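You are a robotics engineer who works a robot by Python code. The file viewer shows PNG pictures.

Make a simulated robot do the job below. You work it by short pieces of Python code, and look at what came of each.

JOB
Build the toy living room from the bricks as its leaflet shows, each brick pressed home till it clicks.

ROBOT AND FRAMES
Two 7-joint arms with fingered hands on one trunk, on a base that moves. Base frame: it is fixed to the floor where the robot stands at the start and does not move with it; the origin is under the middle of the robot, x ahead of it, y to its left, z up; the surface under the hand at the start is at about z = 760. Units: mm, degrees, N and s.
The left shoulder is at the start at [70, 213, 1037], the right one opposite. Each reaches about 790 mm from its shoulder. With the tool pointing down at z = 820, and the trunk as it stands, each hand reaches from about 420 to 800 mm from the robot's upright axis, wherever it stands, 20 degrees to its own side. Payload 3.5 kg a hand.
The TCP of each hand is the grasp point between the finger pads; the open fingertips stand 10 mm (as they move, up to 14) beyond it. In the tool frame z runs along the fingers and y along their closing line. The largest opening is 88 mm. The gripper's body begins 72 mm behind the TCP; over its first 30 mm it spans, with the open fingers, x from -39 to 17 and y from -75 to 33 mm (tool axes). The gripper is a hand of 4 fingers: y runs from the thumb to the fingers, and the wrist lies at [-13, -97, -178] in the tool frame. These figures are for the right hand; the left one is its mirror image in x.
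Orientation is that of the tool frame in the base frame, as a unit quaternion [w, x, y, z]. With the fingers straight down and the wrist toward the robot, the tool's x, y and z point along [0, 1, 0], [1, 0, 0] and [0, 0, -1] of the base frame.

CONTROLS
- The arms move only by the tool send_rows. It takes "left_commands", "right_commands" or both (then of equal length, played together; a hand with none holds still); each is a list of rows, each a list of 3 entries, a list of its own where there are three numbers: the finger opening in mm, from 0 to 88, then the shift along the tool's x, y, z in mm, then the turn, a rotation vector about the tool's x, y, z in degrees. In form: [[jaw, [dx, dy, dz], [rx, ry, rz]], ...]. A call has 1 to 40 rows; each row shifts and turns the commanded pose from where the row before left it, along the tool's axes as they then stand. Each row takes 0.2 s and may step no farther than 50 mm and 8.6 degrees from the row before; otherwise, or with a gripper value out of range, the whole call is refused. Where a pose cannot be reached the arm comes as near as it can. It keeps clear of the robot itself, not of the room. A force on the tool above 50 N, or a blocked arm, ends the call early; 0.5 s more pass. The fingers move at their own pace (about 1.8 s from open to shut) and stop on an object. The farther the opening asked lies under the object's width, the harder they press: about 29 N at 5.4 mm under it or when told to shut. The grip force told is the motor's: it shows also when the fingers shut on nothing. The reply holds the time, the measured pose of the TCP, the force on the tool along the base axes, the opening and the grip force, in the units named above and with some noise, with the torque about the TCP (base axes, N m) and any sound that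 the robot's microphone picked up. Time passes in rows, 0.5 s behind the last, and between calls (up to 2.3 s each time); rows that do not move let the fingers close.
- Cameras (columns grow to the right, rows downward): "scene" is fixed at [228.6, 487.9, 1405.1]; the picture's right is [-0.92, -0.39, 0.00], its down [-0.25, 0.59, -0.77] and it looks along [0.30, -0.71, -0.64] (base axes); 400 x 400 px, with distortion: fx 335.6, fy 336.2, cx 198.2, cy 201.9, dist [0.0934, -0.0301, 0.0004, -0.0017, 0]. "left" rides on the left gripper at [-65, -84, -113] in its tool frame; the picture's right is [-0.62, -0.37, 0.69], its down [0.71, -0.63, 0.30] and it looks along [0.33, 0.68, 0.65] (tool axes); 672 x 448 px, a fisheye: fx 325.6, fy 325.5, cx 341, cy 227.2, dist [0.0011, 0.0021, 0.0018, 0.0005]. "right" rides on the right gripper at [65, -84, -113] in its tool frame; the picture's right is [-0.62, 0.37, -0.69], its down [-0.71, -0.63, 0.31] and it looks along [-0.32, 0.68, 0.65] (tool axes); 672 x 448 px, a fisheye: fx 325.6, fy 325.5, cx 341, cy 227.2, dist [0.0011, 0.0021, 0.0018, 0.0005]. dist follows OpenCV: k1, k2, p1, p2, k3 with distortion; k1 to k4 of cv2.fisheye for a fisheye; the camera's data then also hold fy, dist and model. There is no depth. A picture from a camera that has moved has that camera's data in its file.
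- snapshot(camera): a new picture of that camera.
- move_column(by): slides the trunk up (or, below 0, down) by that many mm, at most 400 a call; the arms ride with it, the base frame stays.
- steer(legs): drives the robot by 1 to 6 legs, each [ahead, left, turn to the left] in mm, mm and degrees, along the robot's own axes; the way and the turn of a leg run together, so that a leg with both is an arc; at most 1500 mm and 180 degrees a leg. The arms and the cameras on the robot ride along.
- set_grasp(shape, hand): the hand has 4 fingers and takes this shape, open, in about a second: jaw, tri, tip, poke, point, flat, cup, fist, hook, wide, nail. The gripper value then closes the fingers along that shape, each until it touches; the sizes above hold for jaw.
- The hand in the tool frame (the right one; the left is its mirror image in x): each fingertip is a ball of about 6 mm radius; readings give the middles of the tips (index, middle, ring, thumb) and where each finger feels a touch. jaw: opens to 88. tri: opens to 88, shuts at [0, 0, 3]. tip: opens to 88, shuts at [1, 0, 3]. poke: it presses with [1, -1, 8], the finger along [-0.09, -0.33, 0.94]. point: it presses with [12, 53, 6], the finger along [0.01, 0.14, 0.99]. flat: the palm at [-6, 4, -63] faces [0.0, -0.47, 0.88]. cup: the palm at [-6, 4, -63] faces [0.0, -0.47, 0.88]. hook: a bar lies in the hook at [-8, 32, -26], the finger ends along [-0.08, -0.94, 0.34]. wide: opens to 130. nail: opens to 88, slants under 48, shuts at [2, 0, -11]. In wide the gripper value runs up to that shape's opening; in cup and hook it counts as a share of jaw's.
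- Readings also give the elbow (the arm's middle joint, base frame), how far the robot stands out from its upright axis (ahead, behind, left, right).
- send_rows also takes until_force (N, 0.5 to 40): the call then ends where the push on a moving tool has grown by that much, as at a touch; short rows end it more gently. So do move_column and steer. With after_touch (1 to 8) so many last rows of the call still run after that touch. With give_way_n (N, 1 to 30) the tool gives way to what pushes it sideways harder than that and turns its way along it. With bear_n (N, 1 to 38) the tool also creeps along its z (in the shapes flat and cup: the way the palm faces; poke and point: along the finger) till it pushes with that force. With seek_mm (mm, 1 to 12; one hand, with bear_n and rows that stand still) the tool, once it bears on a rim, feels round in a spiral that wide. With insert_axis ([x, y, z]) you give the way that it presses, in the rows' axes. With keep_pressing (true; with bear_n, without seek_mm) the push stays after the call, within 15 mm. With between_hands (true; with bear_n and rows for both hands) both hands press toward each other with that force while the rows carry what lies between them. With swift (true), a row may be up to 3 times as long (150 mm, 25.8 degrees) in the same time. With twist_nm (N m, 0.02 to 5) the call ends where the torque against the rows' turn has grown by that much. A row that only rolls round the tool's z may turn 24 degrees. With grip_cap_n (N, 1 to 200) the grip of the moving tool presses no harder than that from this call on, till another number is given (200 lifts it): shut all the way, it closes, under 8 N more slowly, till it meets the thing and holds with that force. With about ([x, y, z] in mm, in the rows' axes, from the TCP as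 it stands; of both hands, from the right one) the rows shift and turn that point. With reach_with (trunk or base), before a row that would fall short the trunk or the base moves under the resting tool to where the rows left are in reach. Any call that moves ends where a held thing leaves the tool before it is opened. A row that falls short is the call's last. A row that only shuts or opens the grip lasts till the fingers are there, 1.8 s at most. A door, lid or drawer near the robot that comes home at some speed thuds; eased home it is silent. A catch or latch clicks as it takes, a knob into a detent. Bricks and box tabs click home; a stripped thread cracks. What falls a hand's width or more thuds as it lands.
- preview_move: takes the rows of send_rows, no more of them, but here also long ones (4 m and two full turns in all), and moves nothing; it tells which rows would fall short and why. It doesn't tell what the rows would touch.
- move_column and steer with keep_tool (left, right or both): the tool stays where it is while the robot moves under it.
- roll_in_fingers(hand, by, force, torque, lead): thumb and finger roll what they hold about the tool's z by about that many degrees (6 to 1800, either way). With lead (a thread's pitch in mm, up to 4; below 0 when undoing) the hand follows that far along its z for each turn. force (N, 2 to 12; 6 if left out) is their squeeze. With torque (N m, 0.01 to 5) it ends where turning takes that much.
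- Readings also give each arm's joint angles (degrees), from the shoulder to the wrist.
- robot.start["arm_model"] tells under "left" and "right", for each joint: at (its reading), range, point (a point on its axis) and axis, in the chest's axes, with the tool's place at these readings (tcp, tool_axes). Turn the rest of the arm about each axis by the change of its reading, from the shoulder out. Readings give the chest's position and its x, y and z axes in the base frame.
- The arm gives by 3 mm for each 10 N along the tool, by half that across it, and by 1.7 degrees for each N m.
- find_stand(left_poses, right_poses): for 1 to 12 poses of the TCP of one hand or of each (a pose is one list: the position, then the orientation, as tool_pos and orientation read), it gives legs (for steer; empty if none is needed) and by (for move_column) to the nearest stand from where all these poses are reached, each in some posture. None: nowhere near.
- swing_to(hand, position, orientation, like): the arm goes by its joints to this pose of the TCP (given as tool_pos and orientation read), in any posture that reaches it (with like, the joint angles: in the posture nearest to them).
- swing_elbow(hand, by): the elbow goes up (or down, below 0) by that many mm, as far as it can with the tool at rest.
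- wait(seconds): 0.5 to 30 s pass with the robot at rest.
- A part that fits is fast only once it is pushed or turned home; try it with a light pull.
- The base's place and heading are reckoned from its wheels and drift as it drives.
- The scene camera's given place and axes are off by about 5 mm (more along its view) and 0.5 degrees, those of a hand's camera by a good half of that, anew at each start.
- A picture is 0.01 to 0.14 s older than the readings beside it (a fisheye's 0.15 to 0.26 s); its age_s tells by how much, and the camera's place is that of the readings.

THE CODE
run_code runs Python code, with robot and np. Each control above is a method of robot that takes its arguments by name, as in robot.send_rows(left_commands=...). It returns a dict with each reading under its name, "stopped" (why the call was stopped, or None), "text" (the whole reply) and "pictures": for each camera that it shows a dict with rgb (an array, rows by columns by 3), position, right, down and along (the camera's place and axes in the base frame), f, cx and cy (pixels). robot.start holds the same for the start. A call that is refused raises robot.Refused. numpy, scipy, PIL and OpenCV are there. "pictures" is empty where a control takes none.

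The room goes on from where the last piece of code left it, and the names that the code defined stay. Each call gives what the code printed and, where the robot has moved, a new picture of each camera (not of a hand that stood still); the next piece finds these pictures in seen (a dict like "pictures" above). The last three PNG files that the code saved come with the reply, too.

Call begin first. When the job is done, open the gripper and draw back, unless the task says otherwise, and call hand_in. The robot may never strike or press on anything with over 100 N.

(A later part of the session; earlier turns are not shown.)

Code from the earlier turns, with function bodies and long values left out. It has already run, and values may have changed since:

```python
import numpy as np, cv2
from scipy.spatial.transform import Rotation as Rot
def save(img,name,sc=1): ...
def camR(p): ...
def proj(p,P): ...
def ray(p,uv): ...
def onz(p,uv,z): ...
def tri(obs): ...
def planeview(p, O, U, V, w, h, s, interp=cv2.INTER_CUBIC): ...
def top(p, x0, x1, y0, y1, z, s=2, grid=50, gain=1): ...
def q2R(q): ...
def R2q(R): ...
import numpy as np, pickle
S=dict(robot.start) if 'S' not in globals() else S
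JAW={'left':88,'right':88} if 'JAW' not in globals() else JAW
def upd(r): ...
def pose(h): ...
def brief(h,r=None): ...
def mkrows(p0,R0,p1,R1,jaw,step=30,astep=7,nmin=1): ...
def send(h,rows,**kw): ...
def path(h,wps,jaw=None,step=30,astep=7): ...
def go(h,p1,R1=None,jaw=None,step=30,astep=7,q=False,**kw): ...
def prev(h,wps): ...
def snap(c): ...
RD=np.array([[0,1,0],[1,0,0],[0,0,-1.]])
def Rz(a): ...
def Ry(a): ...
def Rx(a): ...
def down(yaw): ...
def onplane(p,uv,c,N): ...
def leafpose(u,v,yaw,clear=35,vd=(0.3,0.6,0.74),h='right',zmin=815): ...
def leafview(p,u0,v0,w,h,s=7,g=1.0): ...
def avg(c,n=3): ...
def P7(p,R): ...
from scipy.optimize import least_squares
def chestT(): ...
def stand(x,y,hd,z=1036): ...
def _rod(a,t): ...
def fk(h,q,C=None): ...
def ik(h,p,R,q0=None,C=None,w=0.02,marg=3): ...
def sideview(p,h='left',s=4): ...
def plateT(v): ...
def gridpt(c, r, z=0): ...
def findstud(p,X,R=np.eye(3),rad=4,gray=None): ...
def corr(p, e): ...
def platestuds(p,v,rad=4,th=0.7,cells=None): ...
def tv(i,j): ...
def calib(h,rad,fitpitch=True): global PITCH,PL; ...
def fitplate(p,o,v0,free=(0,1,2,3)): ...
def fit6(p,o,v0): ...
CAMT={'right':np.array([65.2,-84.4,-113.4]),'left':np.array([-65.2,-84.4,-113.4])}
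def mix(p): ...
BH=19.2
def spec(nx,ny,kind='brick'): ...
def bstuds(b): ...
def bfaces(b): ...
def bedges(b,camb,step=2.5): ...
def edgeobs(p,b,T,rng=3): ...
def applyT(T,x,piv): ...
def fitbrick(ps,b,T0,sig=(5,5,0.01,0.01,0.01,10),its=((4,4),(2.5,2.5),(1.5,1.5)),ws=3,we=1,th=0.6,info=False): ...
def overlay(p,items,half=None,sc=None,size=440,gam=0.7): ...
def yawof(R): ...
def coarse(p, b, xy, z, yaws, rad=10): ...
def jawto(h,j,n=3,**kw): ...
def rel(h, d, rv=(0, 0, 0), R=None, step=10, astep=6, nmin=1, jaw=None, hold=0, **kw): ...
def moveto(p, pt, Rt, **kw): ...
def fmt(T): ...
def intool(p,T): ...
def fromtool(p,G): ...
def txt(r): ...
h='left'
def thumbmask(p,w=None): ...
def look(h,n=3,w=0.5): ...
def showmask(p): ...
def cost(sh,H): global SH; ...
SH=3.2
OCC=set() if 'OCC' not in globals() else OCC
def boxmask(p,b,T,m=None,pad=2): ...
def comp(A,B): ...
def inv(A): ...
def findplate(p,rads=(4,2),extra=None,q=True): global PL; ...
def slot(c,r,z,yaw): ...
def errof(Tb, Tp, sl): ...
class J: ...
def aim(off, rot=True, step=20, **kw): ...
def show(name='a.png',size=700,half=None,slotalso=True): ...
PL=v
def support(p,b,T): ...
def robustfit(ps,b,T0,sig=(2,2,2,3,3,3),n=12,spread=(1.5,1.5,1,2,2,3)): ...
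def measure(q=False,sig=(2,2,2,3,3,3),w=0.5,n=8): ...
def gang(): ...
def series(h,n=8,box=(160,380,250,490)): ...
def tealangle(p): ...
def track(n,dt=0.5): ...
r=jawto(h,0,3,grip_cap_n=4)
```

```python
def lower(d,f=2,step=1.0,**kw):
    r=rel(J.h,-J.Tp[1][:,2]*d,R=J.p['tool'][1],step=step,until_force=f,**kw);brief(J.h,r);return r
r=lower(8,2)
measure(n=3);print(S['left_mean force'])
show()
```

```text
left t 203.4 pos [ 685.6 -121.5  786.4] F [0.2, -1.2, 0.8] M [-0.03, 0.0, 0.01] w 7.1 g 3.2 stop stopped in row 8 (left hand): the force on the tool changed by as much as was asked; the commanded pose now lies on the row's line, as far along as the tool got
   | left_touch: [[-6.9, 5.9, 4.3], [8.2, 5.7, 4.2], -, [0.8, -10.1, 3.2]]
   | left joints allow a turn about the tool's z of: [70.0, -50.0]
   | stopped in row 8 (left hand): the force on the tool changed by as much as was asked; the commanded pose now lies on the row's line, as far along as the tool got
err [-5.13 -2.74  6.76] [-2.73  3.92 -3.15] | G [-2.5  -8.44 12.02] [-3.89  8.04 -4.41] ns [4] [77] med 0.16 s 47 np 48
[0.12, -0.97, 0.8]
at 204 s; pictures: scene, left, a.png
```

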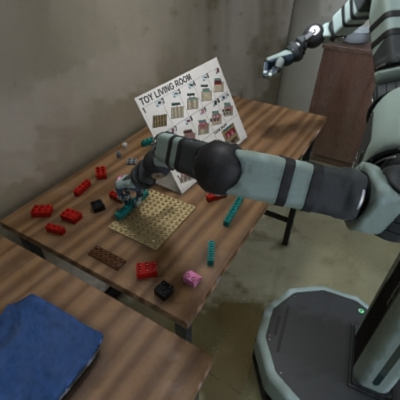

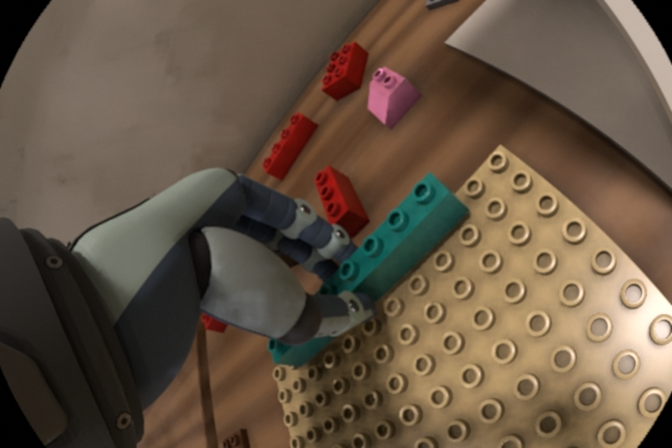

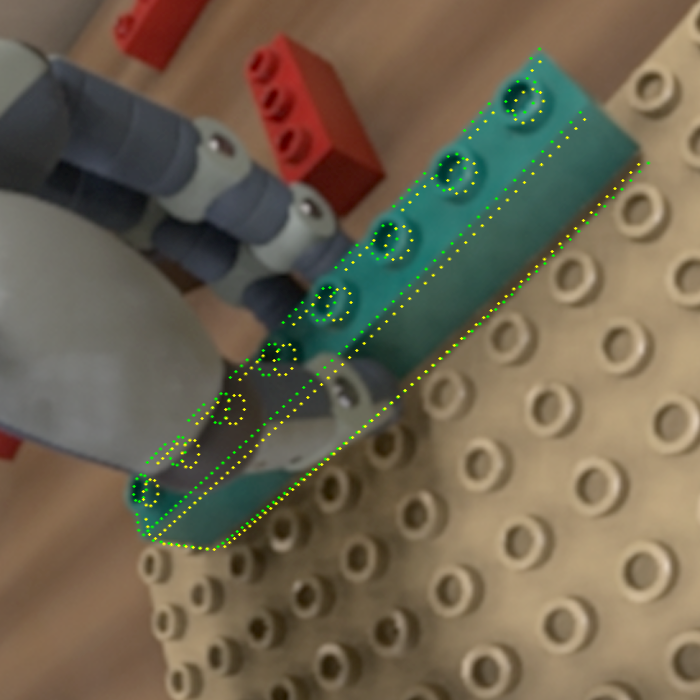

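```python
def atslot(p,b,sl,Tp=None,dz=1.0,sig=(1.5,1.5,2,1.5,1.5,1.5),we=1,q=False):
    if Tp is None: Tp,n=findplate(p,extra=(b,comp(plateT(PL),sl)))
    T0=comp(Tp,(sl[0]+[0,0,dz],sl[1]))
    Tb,I=fitbrick([p],b,T0,sig=sig,its=((2.5,2),(1.5,1.2),(1.5,1.2)),we=we,th=0.5,info=True);e=errof(Tb,Tp,sl)
    if not q: print('slot err',e[0],e[1],I['ns'],I['ne'],'med %.2f'%I['med'])
    return Tb,Tp,e
atslot(J.p,J.b,J.sl)
r=jawto(h,24,2);brief(h,r)
r=rel(h,[0,0,35],step=8);
p=look(h);Tb,Tp,e=atslot(p,J.b,J.sl);atslot(p,J.b,J.sl,Tp,we=0,sig=(1.5,1.5,2,0.1,0.1,1.5))
save(overlay(p,[(J.b,comp(Tp,J.sl))],size=800),'a.png')
```

```text
slot err [ 0.64 -0.07  1.98] [ 0.65 -0.58  0.38] [4] [91] med 0.07
left t 205.5 pos [ 684.5 -118.7  786.2] F [0.3, 0.9, 0.2] M [0.0, -0.03, 0.01] w 22.3 g 0.1 stop None
   | left joints allow a turn about the tool's z of: [70.0, -50.0]
slot err [0.63 0.12 1.58] [ 0.66 -1.8   0.19] [4] [133] med 0.09
slot err [-0.64  0.01  3.53] [ 0.03 -0.    0.04] [5] [0] med 0.11
at 207 s; pictures: scene, left, a.png
```

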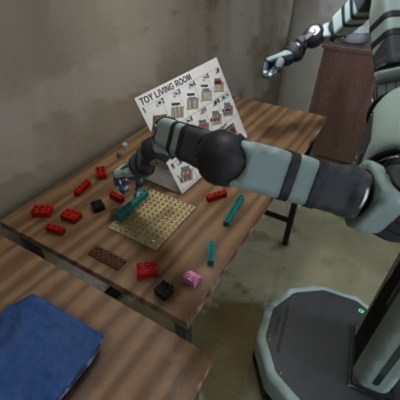

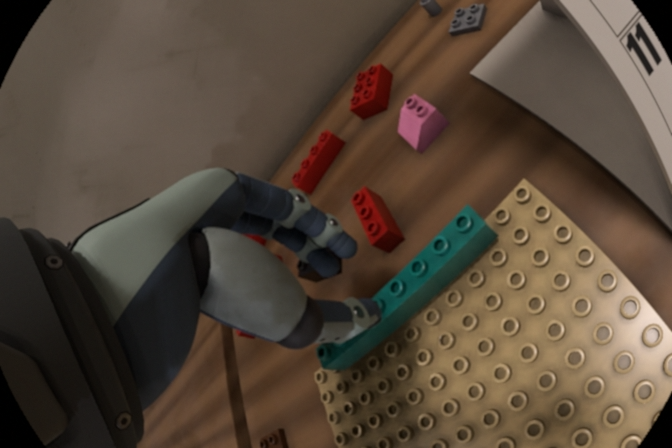

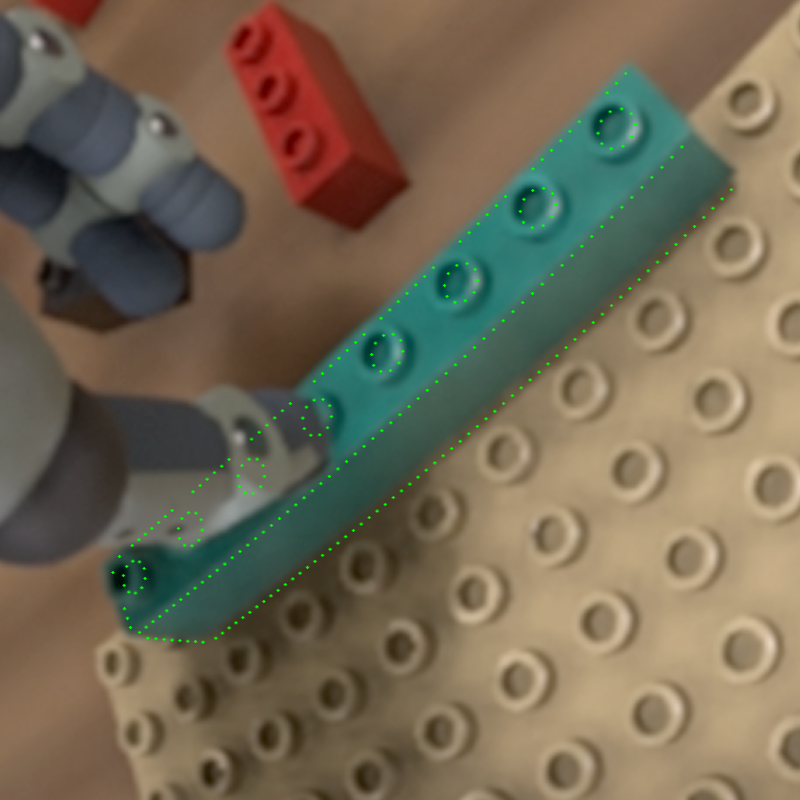

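```python
r=rel(h,[-10,0,25],step=15)
r=upd(robot.set_grasp(shape='poke',hand=h));print(S['left_fingertips'],S['left_grip_width'])
JAW[h]=min(88,max(0,S['left_grip_width']))
FD=np.array([0.09,-0.33,0.94]);FD/=np.linalg.norm(FD);PP=np.array([-1,-1,8.])
def pokeR(yaw,frac=1.0,h='left'):
    f=FD*([1,1,1] if h=='left' else [-1,1,1]);R=down(yaw);a=R@f;ax=np.cross(a,[0,0,-1]);s=np.linalg.norm(ax)
    return Rot.from_rotvec(ax/s*np.arcsin(s)*frac).as_matrix()@R
top_=comp(Tp,(J.sl[0]+[0,0,BH+SH+2],np.eye(3)))[0]
Rp=pokeR(-7.5);pt=top_+[0,0,25]-Rp@PP
print(prev(h,[(pt,Rp),(pt-[0,0,35],Rp)]))
go(h,pt,Rp)
p=look(h);print(S['left_fingertips'])
Tb,Tp,e=atslot(p,J.b,J.sl)
save(overlay(p,[(J.b,comp(Tp,J.sl))],size=800),'a.png')
```

```text
[[-2.3, 1.4, 3.2], [8.1, -2.0, -35.0], [20.9, -4.9, -41.9], [-10.7, -0.3, -30.0]] 0.1
every row is in reach
left fingertips at the last pose, as now bent (base frame): [[684.0, -120.0, 787.0], [669.0, -105.0, 821.0], [666.0, -91.0, 825.0], [671.0, -125.0, 819.0]]
left t 211.0 pos [ 682.7 -117.9  825.2] F [0.7, 0.0, -0.5] M [-0.01, -0.01, 0.02] w 0.1 g 0.1 stop None
   | left joints allow a turn about the tool's z of: [110.0, -90.0]
   err [ 1.2 -0.2  1.3] [ 0.1  0.1 -0.1] J [106.4, 33.7, 56.5, 90.7, 23.9, 26.0, -45.0]
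[[-2.7, 0.7, 3.0], [7.3, -2.4, -38.7], [21.8, -6.8, -47.2], [-5.1, -3.0, -33.3]]
slot err [0.45 0.21 2.12] [ 0.1  -1.6  -0.09] [8] [145] med 0.14
at 211 s; pictures: scene, left, a.png
```

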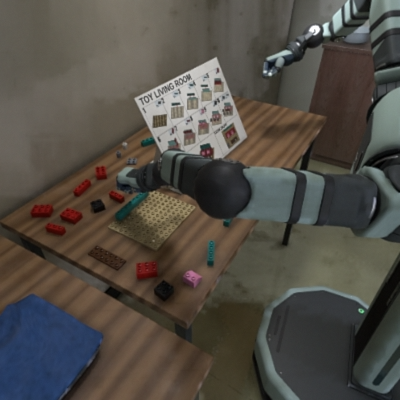

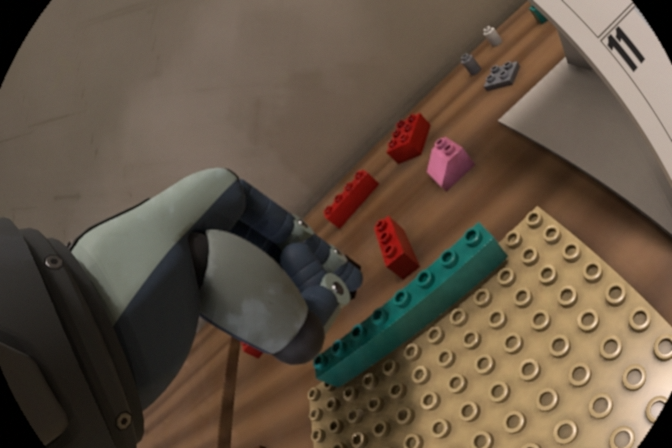

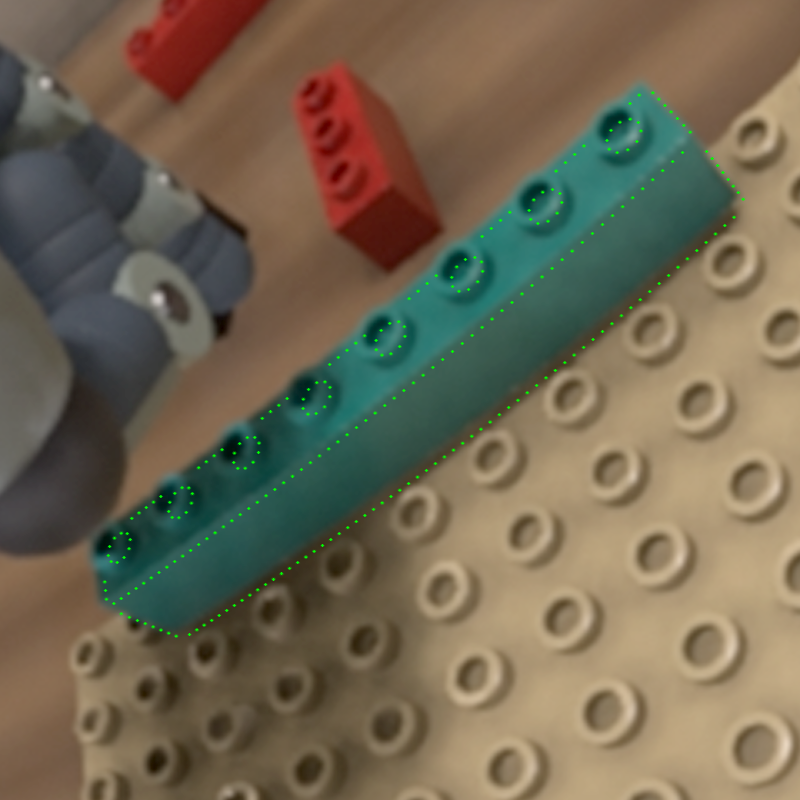

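```python
TIP=np.array([-2,0.8,3.0])
top_=comp(Tp,(J.sl[0]+[0,0,BH+SH+2],np.eye(3)))[0]
r=moveto(p,top_+[0,0,6+5]-p['tool'][1]@TIP,p['tool'][1],step=8,until_force=3);brief(h,r)
r=rel(h,[0,0,-12],step=1,until_force=3);brief(h,r)
for f in (6,8):
    r=rel(h,[0,0,-8],step=0.7,until_force=f);brief(h,r);print(S['left_fingertips'][0])
```

```text
left t 212.8 pos [ 681.8 -117.7  803.7] F [-1.1, 0.3, -0.1] M [-0.03, 0.03, 0.0] w 0.1 g 0.0 stop None
   | left joints allow a turn about the tool's z of: [100.0, -90.0]
left t 215.3 pos [ 681.9 -118.5  798.7] F [-0.2, -0.4, 1.6] M [-0.03, 0.01, 0.01] w 0.1 g 0.0 stop stopped in row 10 (left hand): the force on the tool changed by as much as was asked; the commanded pose now lies on the row's line, as far along as the tool got
   | left_touch: [[-1.0, -0.2, 6.0], -, -, -]
   | left joints allow a turn about the tool's z of: [100.0, -90.0]
   | stopped in row 10 (left hand): the force on the tool changed by as much as was asked; the commanded pose now lies on the row's line, as far along as the tool got
left t 217.9 pos [ 682.  -116.9  797.8] F [0.0, 1.5, 3.0] M [0.01, 0.0, 0.01] w 0.1 g 0.0 stop stopped in row 10 (left hand): the force on the tool changed by as much as was asked; the commanded pose now lies on the row's line, as far along as the tool got
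   | left_touch: [[-1.7, -0.2, 5.4], -, -, -]
   | left joints allow a turn about the tool's z of: [110.0, -90.0]
   | stopped in row 10 (left hand): the force on the tool changed by as much as was asked; the commanded pose now lies on the row's line, as far along as the tool got
[-1.2, 1.3, 2.9]
left t 221.1 pos [ 683.1 -117.4  796.8] F [0.8, 0.8, 4.0] M [-0.03, -0.01, -0.02] w 0.1 g 0.0 stop stopped in row 12 (left hand): the force on the tool changed by as much as was asked; the commanded pose now lies on the row's line, as far along as the tool got
   | left_touch: [[-2.3, -2.2, 3.6], -, -, -]
   | left joints allow a turn about the tool's z of: [100.0, -90.0]
   | stopped in row 12 (left hand): the force on the tool changed by as much as was asked; the commanded pose now lies on the row's line, as far along as the tool got
[-2.1, -1.3, 2.1]
at 221 s; pictures: scene, left
```

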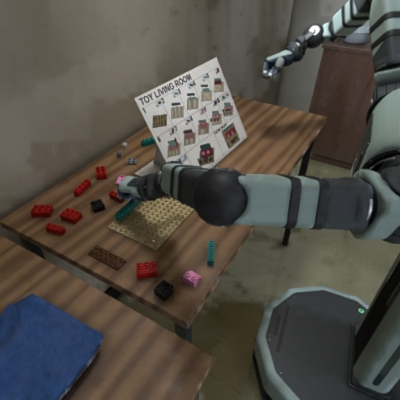

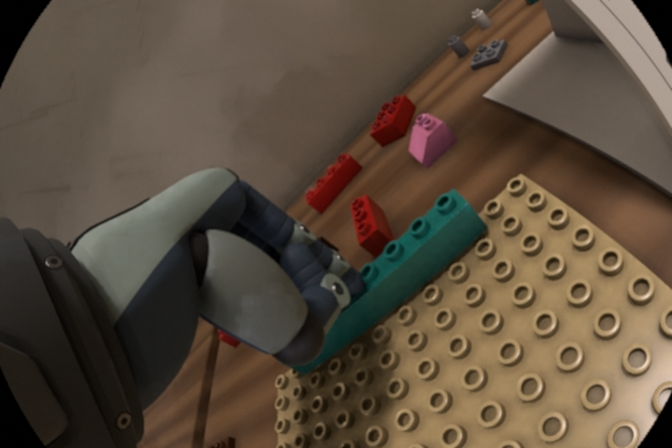

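```python
r=rel(h,[0,0,-14],step=1,until_force=16);brief(h,r);print(S['left_fingertips'][0])
p=look(h);Tb,Tp,e=atslot(p,J.b,J.sl)
```

```text
left t 224.4 pos [ 683.6 -117.8  792.4] F [0.4, 0.5, 15.9] M [0.03, -0.11, 0.01] w 0.1 g 0.0 stop None
   | left_touch: [[0.7, 3.4, 6.9], -, -, -]
   | left joints allow a turn about the tool's z of: [100.0, -80.0]
[-1.4, 1.7, 3.0]
slot err [-3.67 -0.01  2.93] [-1.77  0.01 -1.84] [0] [54] med 0.30
at 225 s; pictures: scene, left
```

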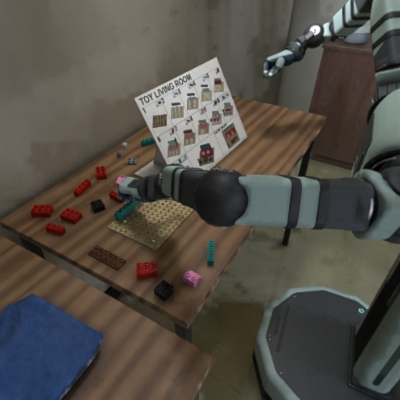

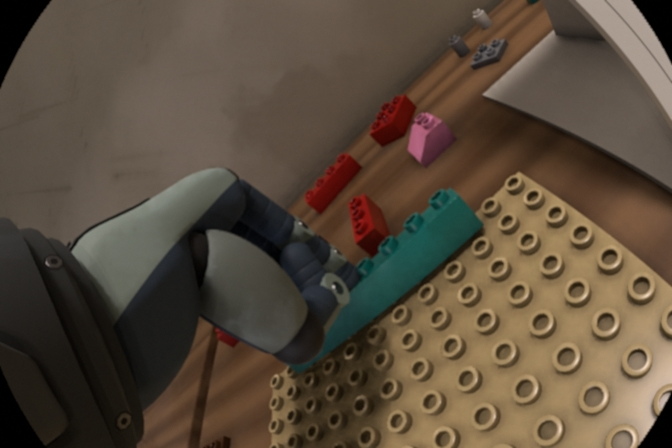

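```python
save(overlay(p,[(J.b,comp(Tp,J.sl))],size=700),'a.png')
r=rel(h,[0,0,15],step=1.0);brief(h,r)
r=rel(h,[0,0,20],step=5)
p=look(h);Tb,Tp,e=atslot(p,J.b,J.sl)
save(overlay(p,[(J.b,comp(Tp,J.sl))],size=700),'b.png')
```

```text
left t 228.6 pos [ 681.8 -117.2  795.6] F [0.0, -0.6, -0.1] M [0.01, -0.02, -0.01] w 0.1 g 0.1 stop None
   | left_touch: [[-3.3, -7.3, 3.3], -, -, -]
   | left joints allow a turn about the tool's z of: [100.0, -90.0]
few plate studs 5
slot err [-0.01  0.42  1.14] [ 0.91 -0.04 -0.35] [0] [29] med 0.23
at 230 s; pictures: scene, left, a.png, b.png
```

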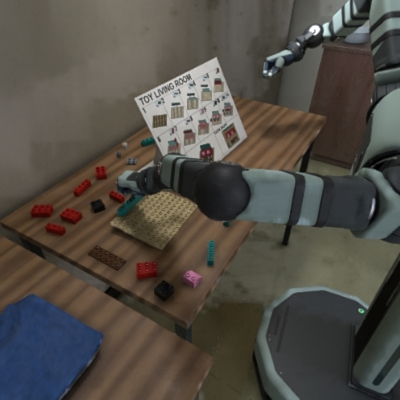

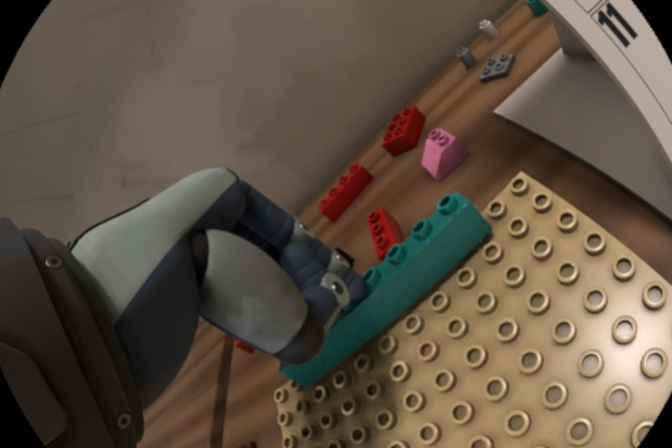

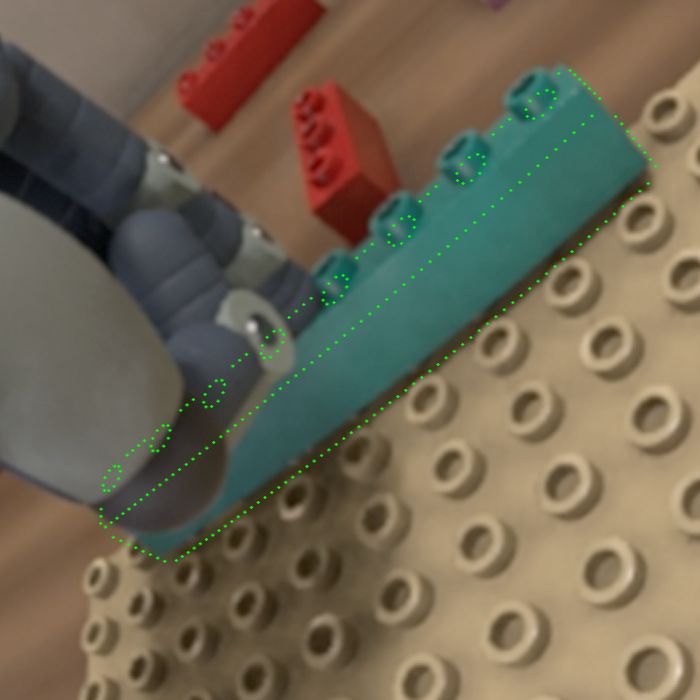

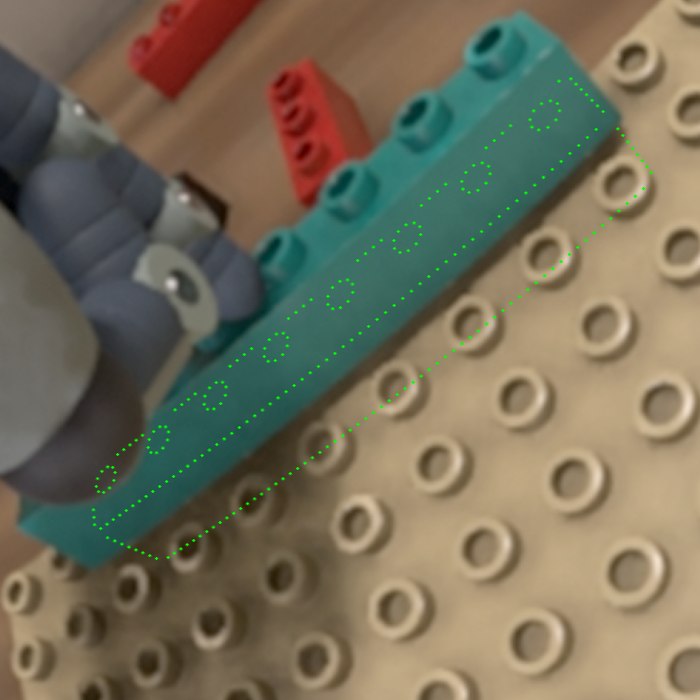

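```python
r=upd(robot.wait(seconds=0.5));brief(h,r);print(S['left_mean force'],S['left_fingertips'])
a=avg('scene');b=avg('right');p=look(h)
save(np.hstack([cv2.resize(a['rgb'][150:270,85:225],(700,600),interpolation=cv2.INTER_CUBIC),cv2.resize(b['rgb'][100:250,0:175],(700,600),interpolation=cv2.INTER_CUBIC)]),'a.png')
save(p['rgb'],'b.png',2)
```

```text
left t 230.8 pos [ 680.4 -117.1  815.2] F [1.0, -0.1, -0.2] M [-0.02, -0.01, -0.01] w 0.1 g 0.1 stop None
   | left_touch: [[-3.2, -5.2, 3.6], -, -, -]
[-0.21, 0.19, -0.56] [[-3.4, -6.0, 0.1], [7.3, -2.4, -38.7], [21.8, -6.8, -47.2], [-5.1, -3.0, -33.3]]
at 231 s; pictures: scene, a.png, b.png
```

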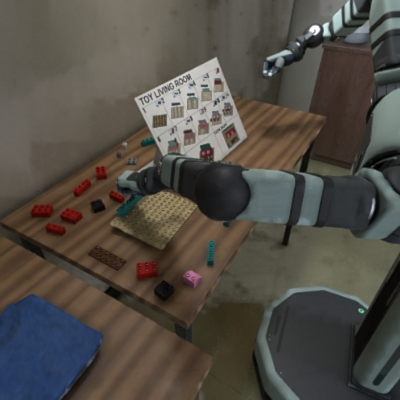

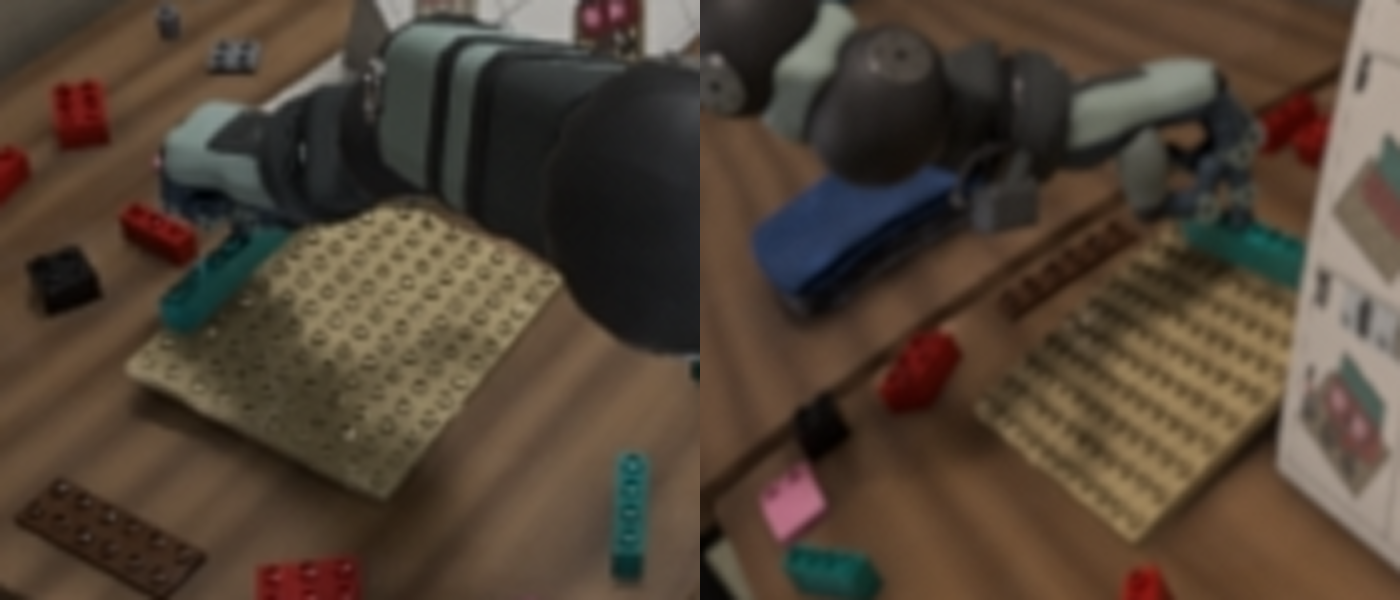

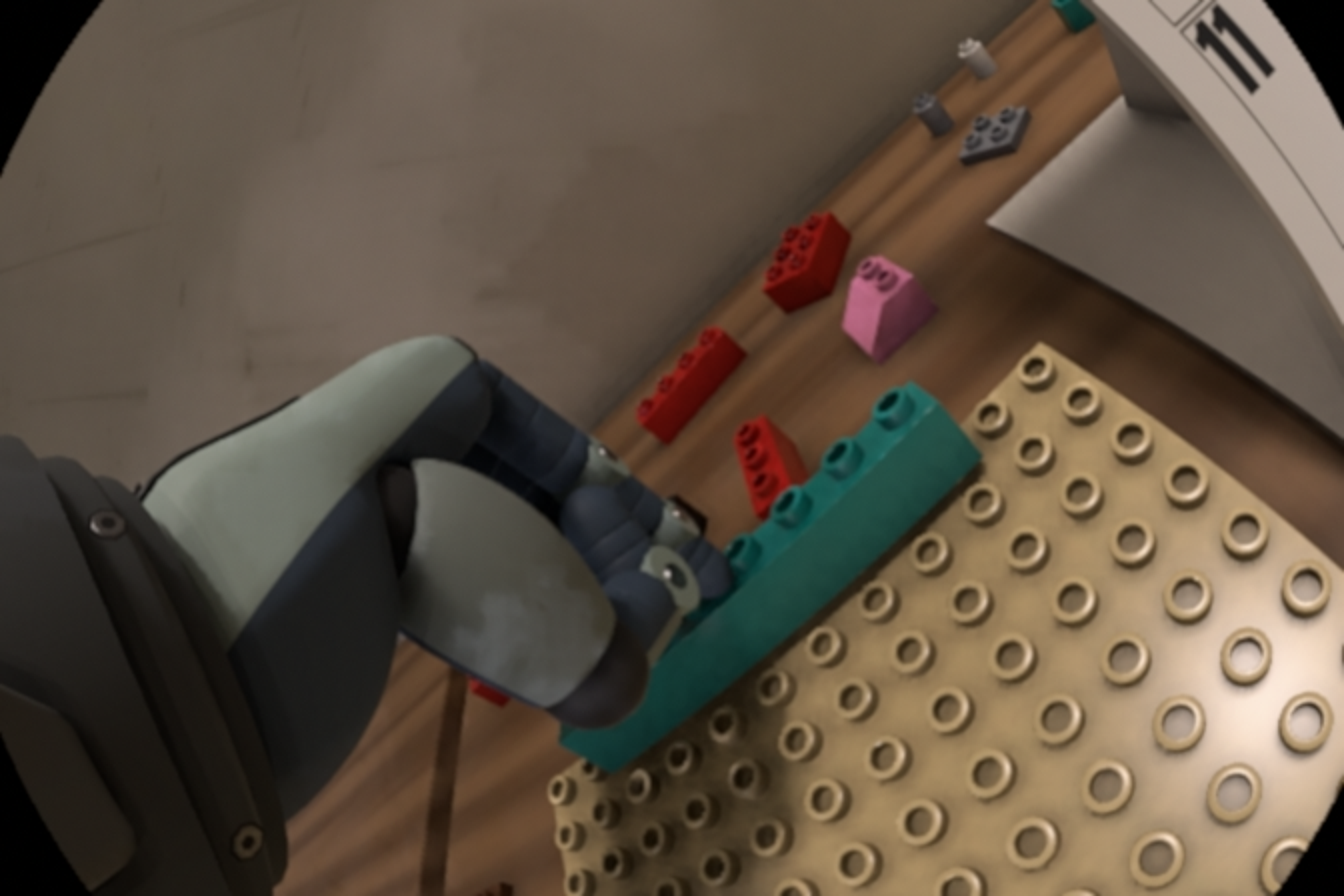

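```python
pts=[(11,0,(1036,369)),(10,0,(990,417)),(11,1,(1080,403)),(11,5,(1306,590)),(0,0,(561,789)),(5,4,(888,759)),(9,1,(983,503)),(9,4,(1134,542))]
pts=[(11,0,(1036,369)),(10,0,(990,417)),(11,1,(1080,403)),(11,5,(1306,590)),(0,0,(561,789)),(9,1,(983,503)),(10,1,(1034,453))]
def TT(x): return x[:3],Rx(x[4])@Ry(x[5])@Rz(x[3])
def f(x):
    t,R=TT(x);return np.concatenate([proj(p,t+R@gridpt(c,r))-(np.array(u)/2-0.25) for c,r,u in pts])
s=least_squares(f,np.r_[PL+[0,0,15,0],0,0]);print(s.x,s.fun)
Tp2=TT(s.x)
Tb2,I=robustfit([p],J.b,comp(Tp2,(J.sl[0]+[1,0,3],Ry(10)@J.sl[1])),sig=(2,1,2,1,6,1),n=8,spread=(1,1,1,1,4,1));print(errof(Tb2,Tp2,J.sl),I['ns'],I['med'])
a_,A_=p['tool'];print('tip in brick',comp(inv(Tb2),(a_+A_@np.array(S['left_fingertips'][0]),A_))[0])
save(overlay(p,[(J.b,Tb2)],size=700),'a.png')
```

```text
[ 602.89 -113.1   777.72   -4.82   -1.09   -8.11] [-0.04  0.23  0.39 -0.23  0.67 -0.46 -0.36 -0.02 -0.05  0.19 -0.27  0.38 -0.34 -0.08]
(array([-1.78, -0.02,  3.31]), array([-0.52, 22.7 , -0.58])) [4] 0.12156798448187363
tip in brick [-0.82  3.71 25.08]
at 231 s; pictures: a.png
```

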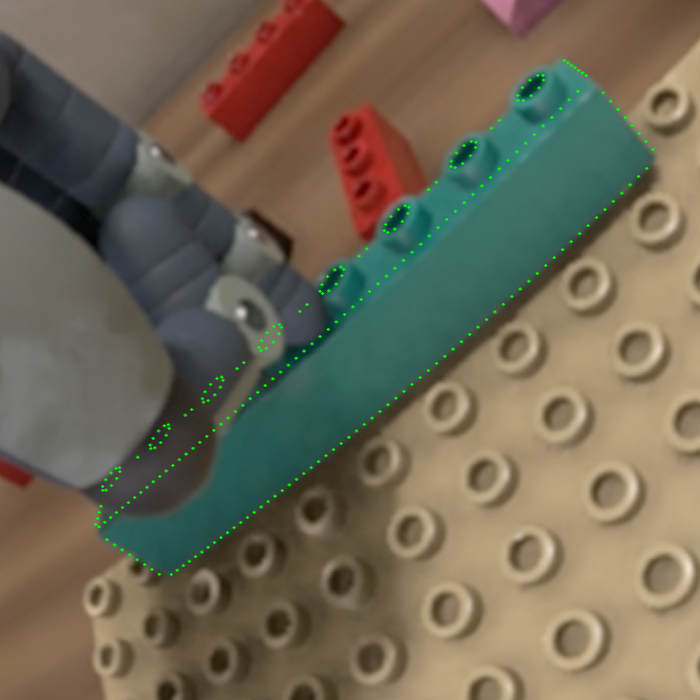

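```python
def plate6(p,x0,rads=(5,3,2)):
    x=np.array(x0,float)
    for rad in rads:
        t,R=TT(x);o=[];gray=p['rgb'].astype(np.float32).mean(2)
        for c in range(12):
            for r_ in range(1,10):
                if (c,r_) in OCC: continue
                f_=findstud(p,t+R@gridpt(c,r_),R,rad,gray)
                if f_ and f_[1]>0.75 and not p['mask'][int(f_[0][1]),int(f_[0][0])]: o.append((gridpt(c,r_),f_[0]))
        G_=np.array([a[0] for a in o]);U=np.array([a[1] for a in o])
        s=least_squares(lambda x:(proj(p,G_@TT(x)[1].T+x[:3])-U).ravel(),x,loss='soft_l1',f_scale=0.3);x=s.x
    print('plate6',x,len(o),np.median(abs(s.fun)).round(2));return x
X6=s.x
r=rel(h,[2,0,-18],step=2,until_force=3);brief(h,r)
p=look(h);X6=plate6(p,[607,-113,770.5,-4.8,0,-0.5],(7,5,3,2));Tp2=TT(X6)
e0=errof(Tb2,TT(s.x),J.sl)
def relpose(e): return (J.sl[0]+e[0],Rot.from_rotvec(np.radians(e[1])).as_matrix()@J.sl[1])
Tb2,I=robustfit([p],J.b,comp(Tp2,relpose(e0)),sig=(2,1,2,1,6,1),n=4,spread=(1,1,1,1,4,1));e0=errof(Tb2,Tp2,J.sl);print(e0,I['ns'],I['med'])
save(overlay(p,[(J.b,Tb2)],size=600),'a.png')
```

```text
left t 233.8 pos [ 683.8 -116.6  797.7] F [0.4, -0.2, -0.3] M [0.02, 0.0, 0.0] w 0.1 g 0.1 stop None
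   | left_touch: [[-1.8, -6.1, 3.7], -, -, -]
   | left joints allow a turn about the tool's z of: [100.0, -80.0]
plate6 [ 600.87 -113.75  769.74   -3.85   -0.28    0.26] 45 0.07
(array([0.1 , 0.17, 0.79]), array([-0.09, 15.72, -0.16])) [0] 0.09472402947065278
at 234 s; pictures: scene, left, a.png
```

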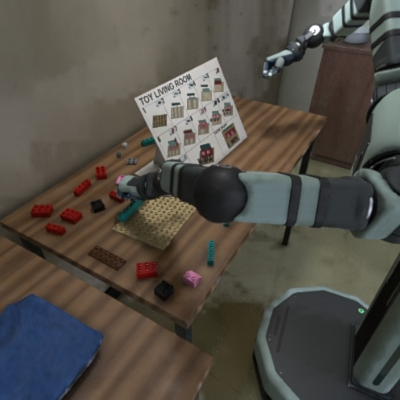

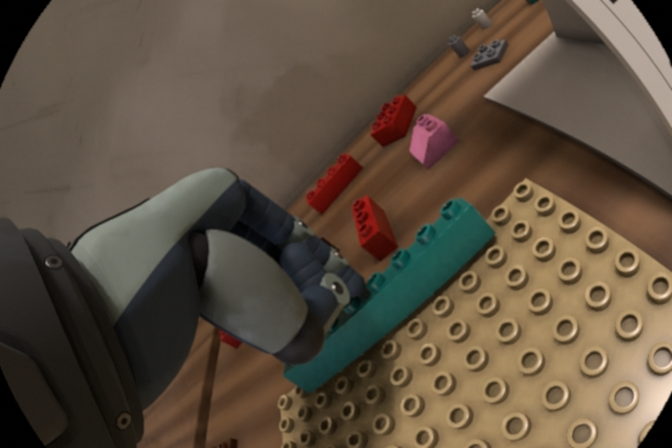

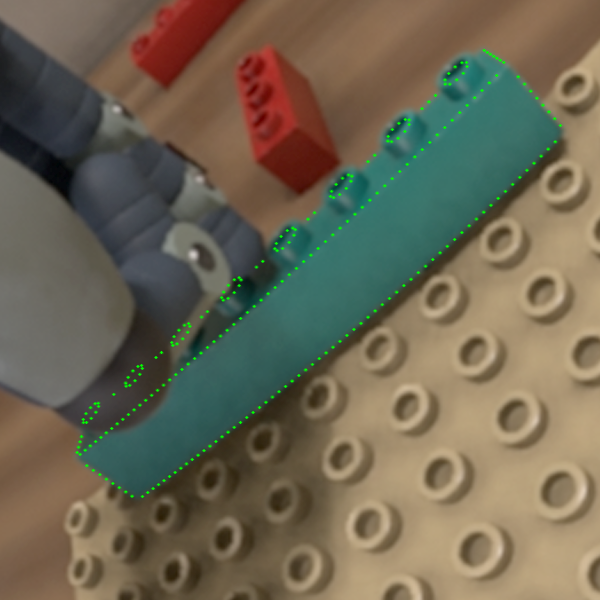

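```python
def state():
    global X6,Tp2,Tb2,e0,p
    p=look(h);X6=plate6(p,X6,(5,3,2));Tp2=TT(X6)
    Tb2,I=robustfit([p],J.b,comp(Tp2,relpose(e0)),sig=(2,1,2,1,8,1),n=6,spread=(1,.5,1,.5,6,.5));e0=errof(Tb2,Tp2,J.sl)
    a_,A_=p['tool'];tp=comp(inv(Tp2),(a_+A_@np.array(S['left_fingertips'][0]),A_))[0]-J.sl[0]
    print('brick',e0,I['ns'],round(I['med'],2),'tip in slot',tp,S['left_fingertips'][0],S['left_mean force'])
state()
r=rel(h,[-4,0,-4],step=0.7,until_force=5);brief(h,r);state()
r=rel(h,[-3,0,-2],step=0.7,until_force=5);brief(h,r);state()
save(overlay(p,[(J.b,Tb2)],size=600),'a.png')
```

```text
plate6 [ 600.85 -113.74  769.77   -3.84   -0.28    0.28] 45 0.07
brick (array([0.08, 0.17, 0.81]), array([-0.07, 15.88, -0.13])) [0] 0.09 tip in slot [10.39  0.33 29.18] [-1.7, -0.4, 2.5] [0.24, 0.07, 0.13]
left t 237.0 pos [ 678.9 -116.3  793.1] F [1.4, 0.1, 2.3] M [0.0, 0.0, 0.02] w 0.1 g 0.0 stop None
   | left_touch: [[-1.7, -2.2, 2.9], -, -, -]
   | left joints allow a turn about the tool's z of: [110.0, -90.0]
plate6 [ 597.   -113.06  769.98   -3.86   -0.25    0.33] 45 0.08
brick (array([-0.08,  0.18,  1.03]), array([-0.18, 15.92, -0.36])) [0] 0.07 tip in slot [10.76  0.23 25.56] [-1.9, 0.4, 2.4] [1.3, 0.34, 2.32]
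left t 239.2 pos [ 677.2 -117.4  791.4] F [1.9, -0.3, 2.7] M [0.02, 0.0, 0.01] w 0.1 g 0.0 stop None
   | left_touch: [[-1.9, -0.6, 3.3], -, -, -]
   | left joints allow a turn about the tool's z of: [110.0, -90.0]
plate6 [ 594.13 -113.75  769.16   -3.83   -0.25    0.18] 45 0.06
brick (array([0.93, 0.09, 0.4 ]), array([ 0.45, 13.62,  0.46])) [0] 0.08 tip in slot [ 9.44  1.01 23.95] [-1.2, -1.2, 1.9] [1.4, -0.47, 2.8]
at 240 s; pictures: scene, left, a.png
```

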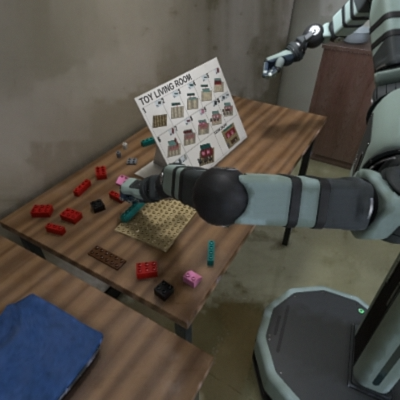

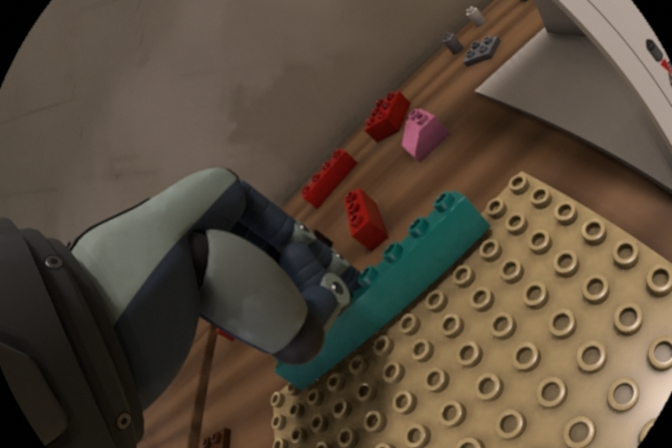

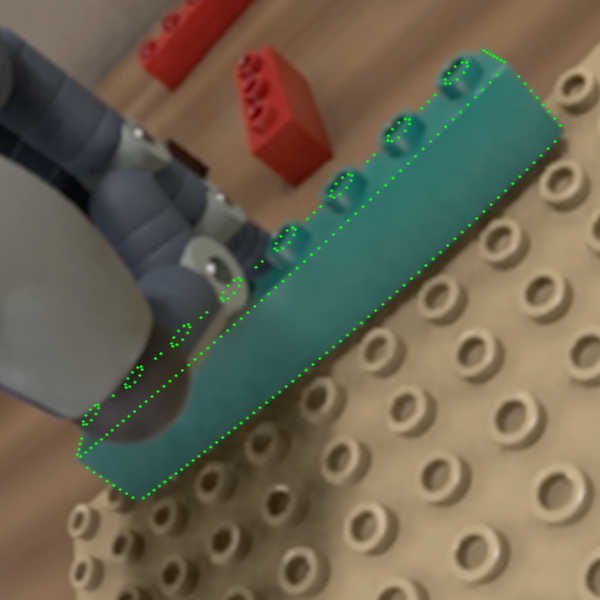

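```python
r=rel(h,[1,0,9],step=1);brief(h,r);state()
r=rel(h,[0,0,7],step=1);brief(h,r);state()
save(overlay(p,[(J.b,Tb2)],size=600),'a.png')
```

```text
left t 242.2 pos [ 676.8 -116.8  799.2] F [0.1, 0.6, 0.4] M [0.0, 0.02, 0.02] w 0.1 g 0.0 stop None
   | left joints allow a turn about the tool's z of: [110.0, -90.0]
plate6 [ 591.91 -114.04  769.79   -3.94   -0.28    0.28] 39 0.07
brick (array([0.25, 0.15, 0.77]), array([ 0.08, 14.97, -0.03])) [0] 0.08 tip in slot [12.62 -0.19 31.37] [-3.0, -1.0, 1.9] [-0.31, 0.17, -0.13]
left t 244.1 pos [ 676.9 -117.1  805.6] F [0.4, 0.2, 0.1] M [-0.01, 0.01, -0.02] w 0.1 g 0.0 stop None
   | left joints allow a turn about the tool's z of: [110.0, -90.0]
plate6 [ 591.11 -113.89  769.88   -3.93   -0.26    0.27] 40 0.06
brick (array([-0.44,  0.15,  1.36]), array([-0.72, 15.54, -0.91])) [5] 0.1 tip in slot [12.97  0.34 37.57] [-2.3, -0.8, 2.2] [0.07, -0.1, -0.19]
at 245 s; pictures: scene, left, a.png
```

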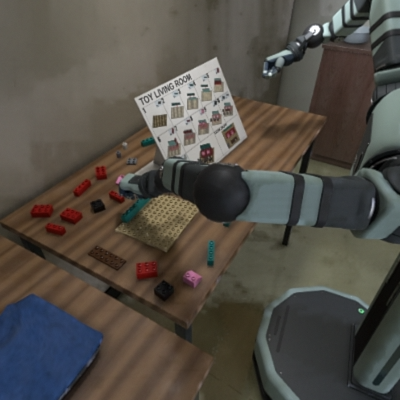

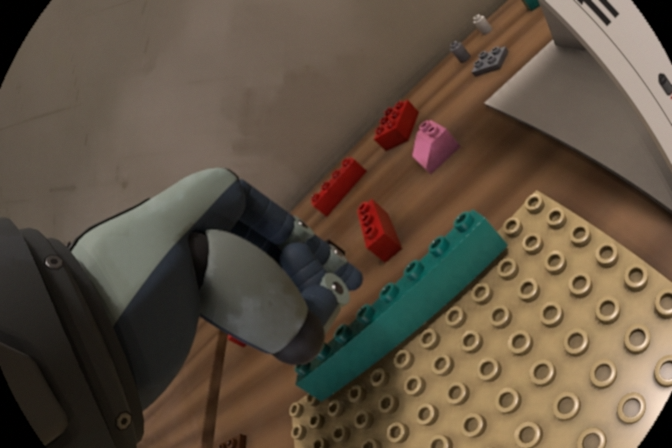

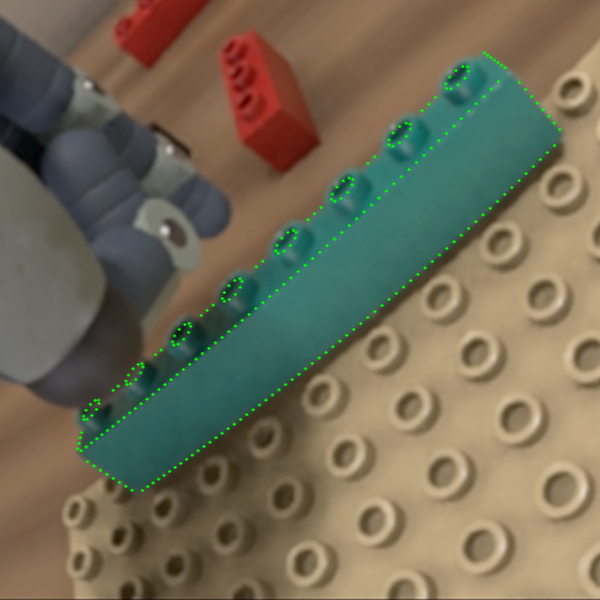

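```python
rel(h,[0,0,30],step=10)
PL=X6[:4].copy()
R1=pokeR(-80);cam=np.array([660,110,850.]);pt=cam-R1@CAMT['left'];print(pt)
print(prev(h,[([640,-60,850],pokeR(-40)),(pt+[0,0,40],R1)]))
r=send(h,path(h,[([640,-60,850],pokeR(-40)),(pt+[0,0,40],R1)]));brief(h,r)
pA=p;TpA=Tp2
p=look(h);X6=plate6(p,X6,(6,4,2));Tp2=TT(X6)
def inplate(p,Tp):
    q=dict(p);t,R=inv(Tp);q['position']=t+R@p['position']
    for k in('right','down','along'): q[k]=R@p[k]
    q['tool']=comp((t,R),p['tool']);return q
qs=[inplate(pA,TpA),inplate(p,Tp2)]
Tb3,I=robustfit(qs,J.b,relpose(e0),sig=(2,1,2,1,8,1),n=6,spread=(1,.5,1,.5,6,.5));I3=(np.zeros(3),np.eye(3));e0=errof(Tb3,I3,J.sl);print(e0,I['ns'],I['med'])
save(overlay(qs[1],[(J.b,Tb3)],size=700),'a.png')
```

```text
[735.67   3.45 765.41]
left hand would fall short: row 7, 8, 9 (row 7: the arm is stretched; short by 5.0 mm and 2.0 degrees; no clear posture reaches the last pose from here; it does with the base 200.0 mm ahead and 0.0 to the left; with reach_with the robot looks for a place from which the rows are in reach)
left fingertips at the last pose, as now bent (base frame): [[735.0, 2.0, 804.0], [745.0, 21.0, 841.0], [759.0, 28.0, 846.0], [733.0, 17.0, 837.0]]
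left t 248.3 pos [700.7 -22.7 821.4] F [0.0, 0.0, 0.7] M [0.03, -0.05, 0.0] w 0.1 g 0.1 stop None
   | left hand out of reach, approached as far as the arm can: row 9 (row 9: the arm is stretched; short by 11.0 mm and 3.0 degrees)
   | left joints allow a turn about the tool's z of: [0.0, 0.0]
plate6 [ 592.02 -114.42  769.56   -3.95   -0.02    0.09] 97 0.05
(array([-3.91,  0.31,  3.51]), array([ 0.13, 24.89,  0.2 ])) [6, 8] 0.3502022300763678
at 249 s; pictures: scene, left, a.png
```

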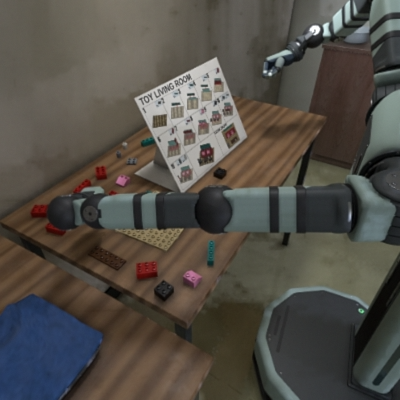

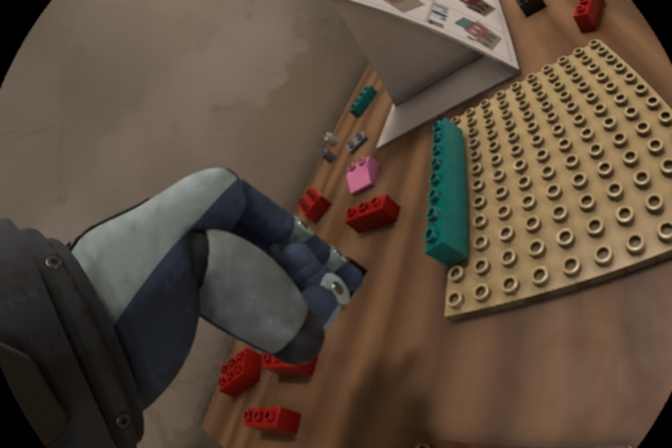

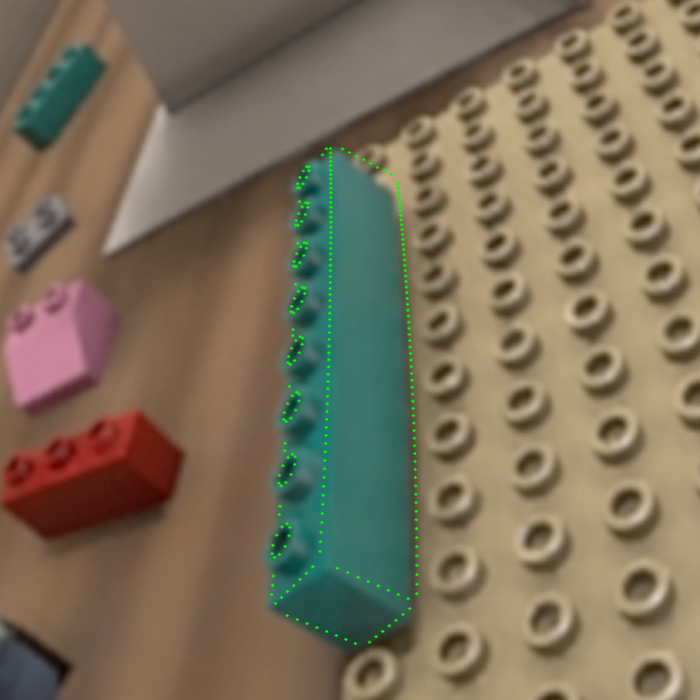

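```python
lib10=r'''
def sgo(h,wps,jaw=None,step=30,astep=7,q=True,**kw):
    t=prev(h,wps)
    if 'every row' not in t: raise RuntimeError(t[:400])
    rows=path(h,wps,jaw,step,astep)
    for i in range(0,len(rows),40):
        r=send(h,rows[i:i+40],**kw)
        if r['stopped'] or 'out of reach' in r['text']: brief(h,r); raise RuntimeError('stopped')
    if not q: brief(h,r)
    return r
def shape(h,s):
    r=upd(robot.set_grasp(shape=s,hand=h));JAW[h]=float(min(88,max(0,S[h+'_grip_width'])));return r
def TT(x): return np.array(x[:3]),Rx(x[4])@Ry(x[5])@Rz(x[3])
def inplate(p,Tp):
    q=dict(p);t,R=inv(Tp);q['position']=t+R@p['position']
    for k in('right','down','along'): q[k]=R@p[k]
    q['tool']=comp((t,R),p['tool']);return q
I3=(np.zeros(3),np.eye(3))
def relpose(e): return (J.sl[0]+e[0],Rot.from_rotvec(np.radians(e[1])).as_matrix()@J.sl[1])
'''
open('lib10.py','w').write(lib10); exec(lib10)
Tb3,I=robustfit(qs[1:],J.b,relpose((np.array([-1.5,0,2.7]),np.array([0,19,0]))),sig=(2,1,2,.5,8,.5),n=6,spread=(1,.5,1,.5,3,.5));e1=errof(Tb3,I3,J.sl);print(e1,I['ns'],I['med'])
save(np.hstack([overlay(q,[(J.b,Tb3)],size=600) for q in qs]),'a.png')
PL=X6[:4].copy()
sgo(h,[([640,-70,880],pokeR(-30)),([640,-115,870],down(-4))])
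shape(h,'tri');jawto(h,34,2)
Tw=comp(Tp2,relpose((np.array([-1.5,0,2.7]),np.array([0,19,0]))))
gc=Tw[0]+Tw[1]@[0,0,13.5]
Rg=Tp2[1]@Ry(15)@RD
sgo(h,[(gc-Rg@[0,0,3+25],Rg)],q=False)
p=look(h);Tp2,n=findplate(p,q=False)
```

```text
(array([-5.37,  5.48,  6.09]), array([ 1.19, 21.45,  1.07])) [7] 0.26278313927525354
left t 255.8 pos [ 672.1 -119.4  809.9] F [0.1, -0.7, -0.5] M [0.01, -0.02, 0.02] w 33.5 g 0.1 stop None
   | left joints allow a turn about the tool's z of: [50.0, -50.0]
plate 65 [ 591.08 -113.58  770.69   -3.98   -0.23   -0.23] 0.074
at 256 s; pictures: scene, left, a.png
```

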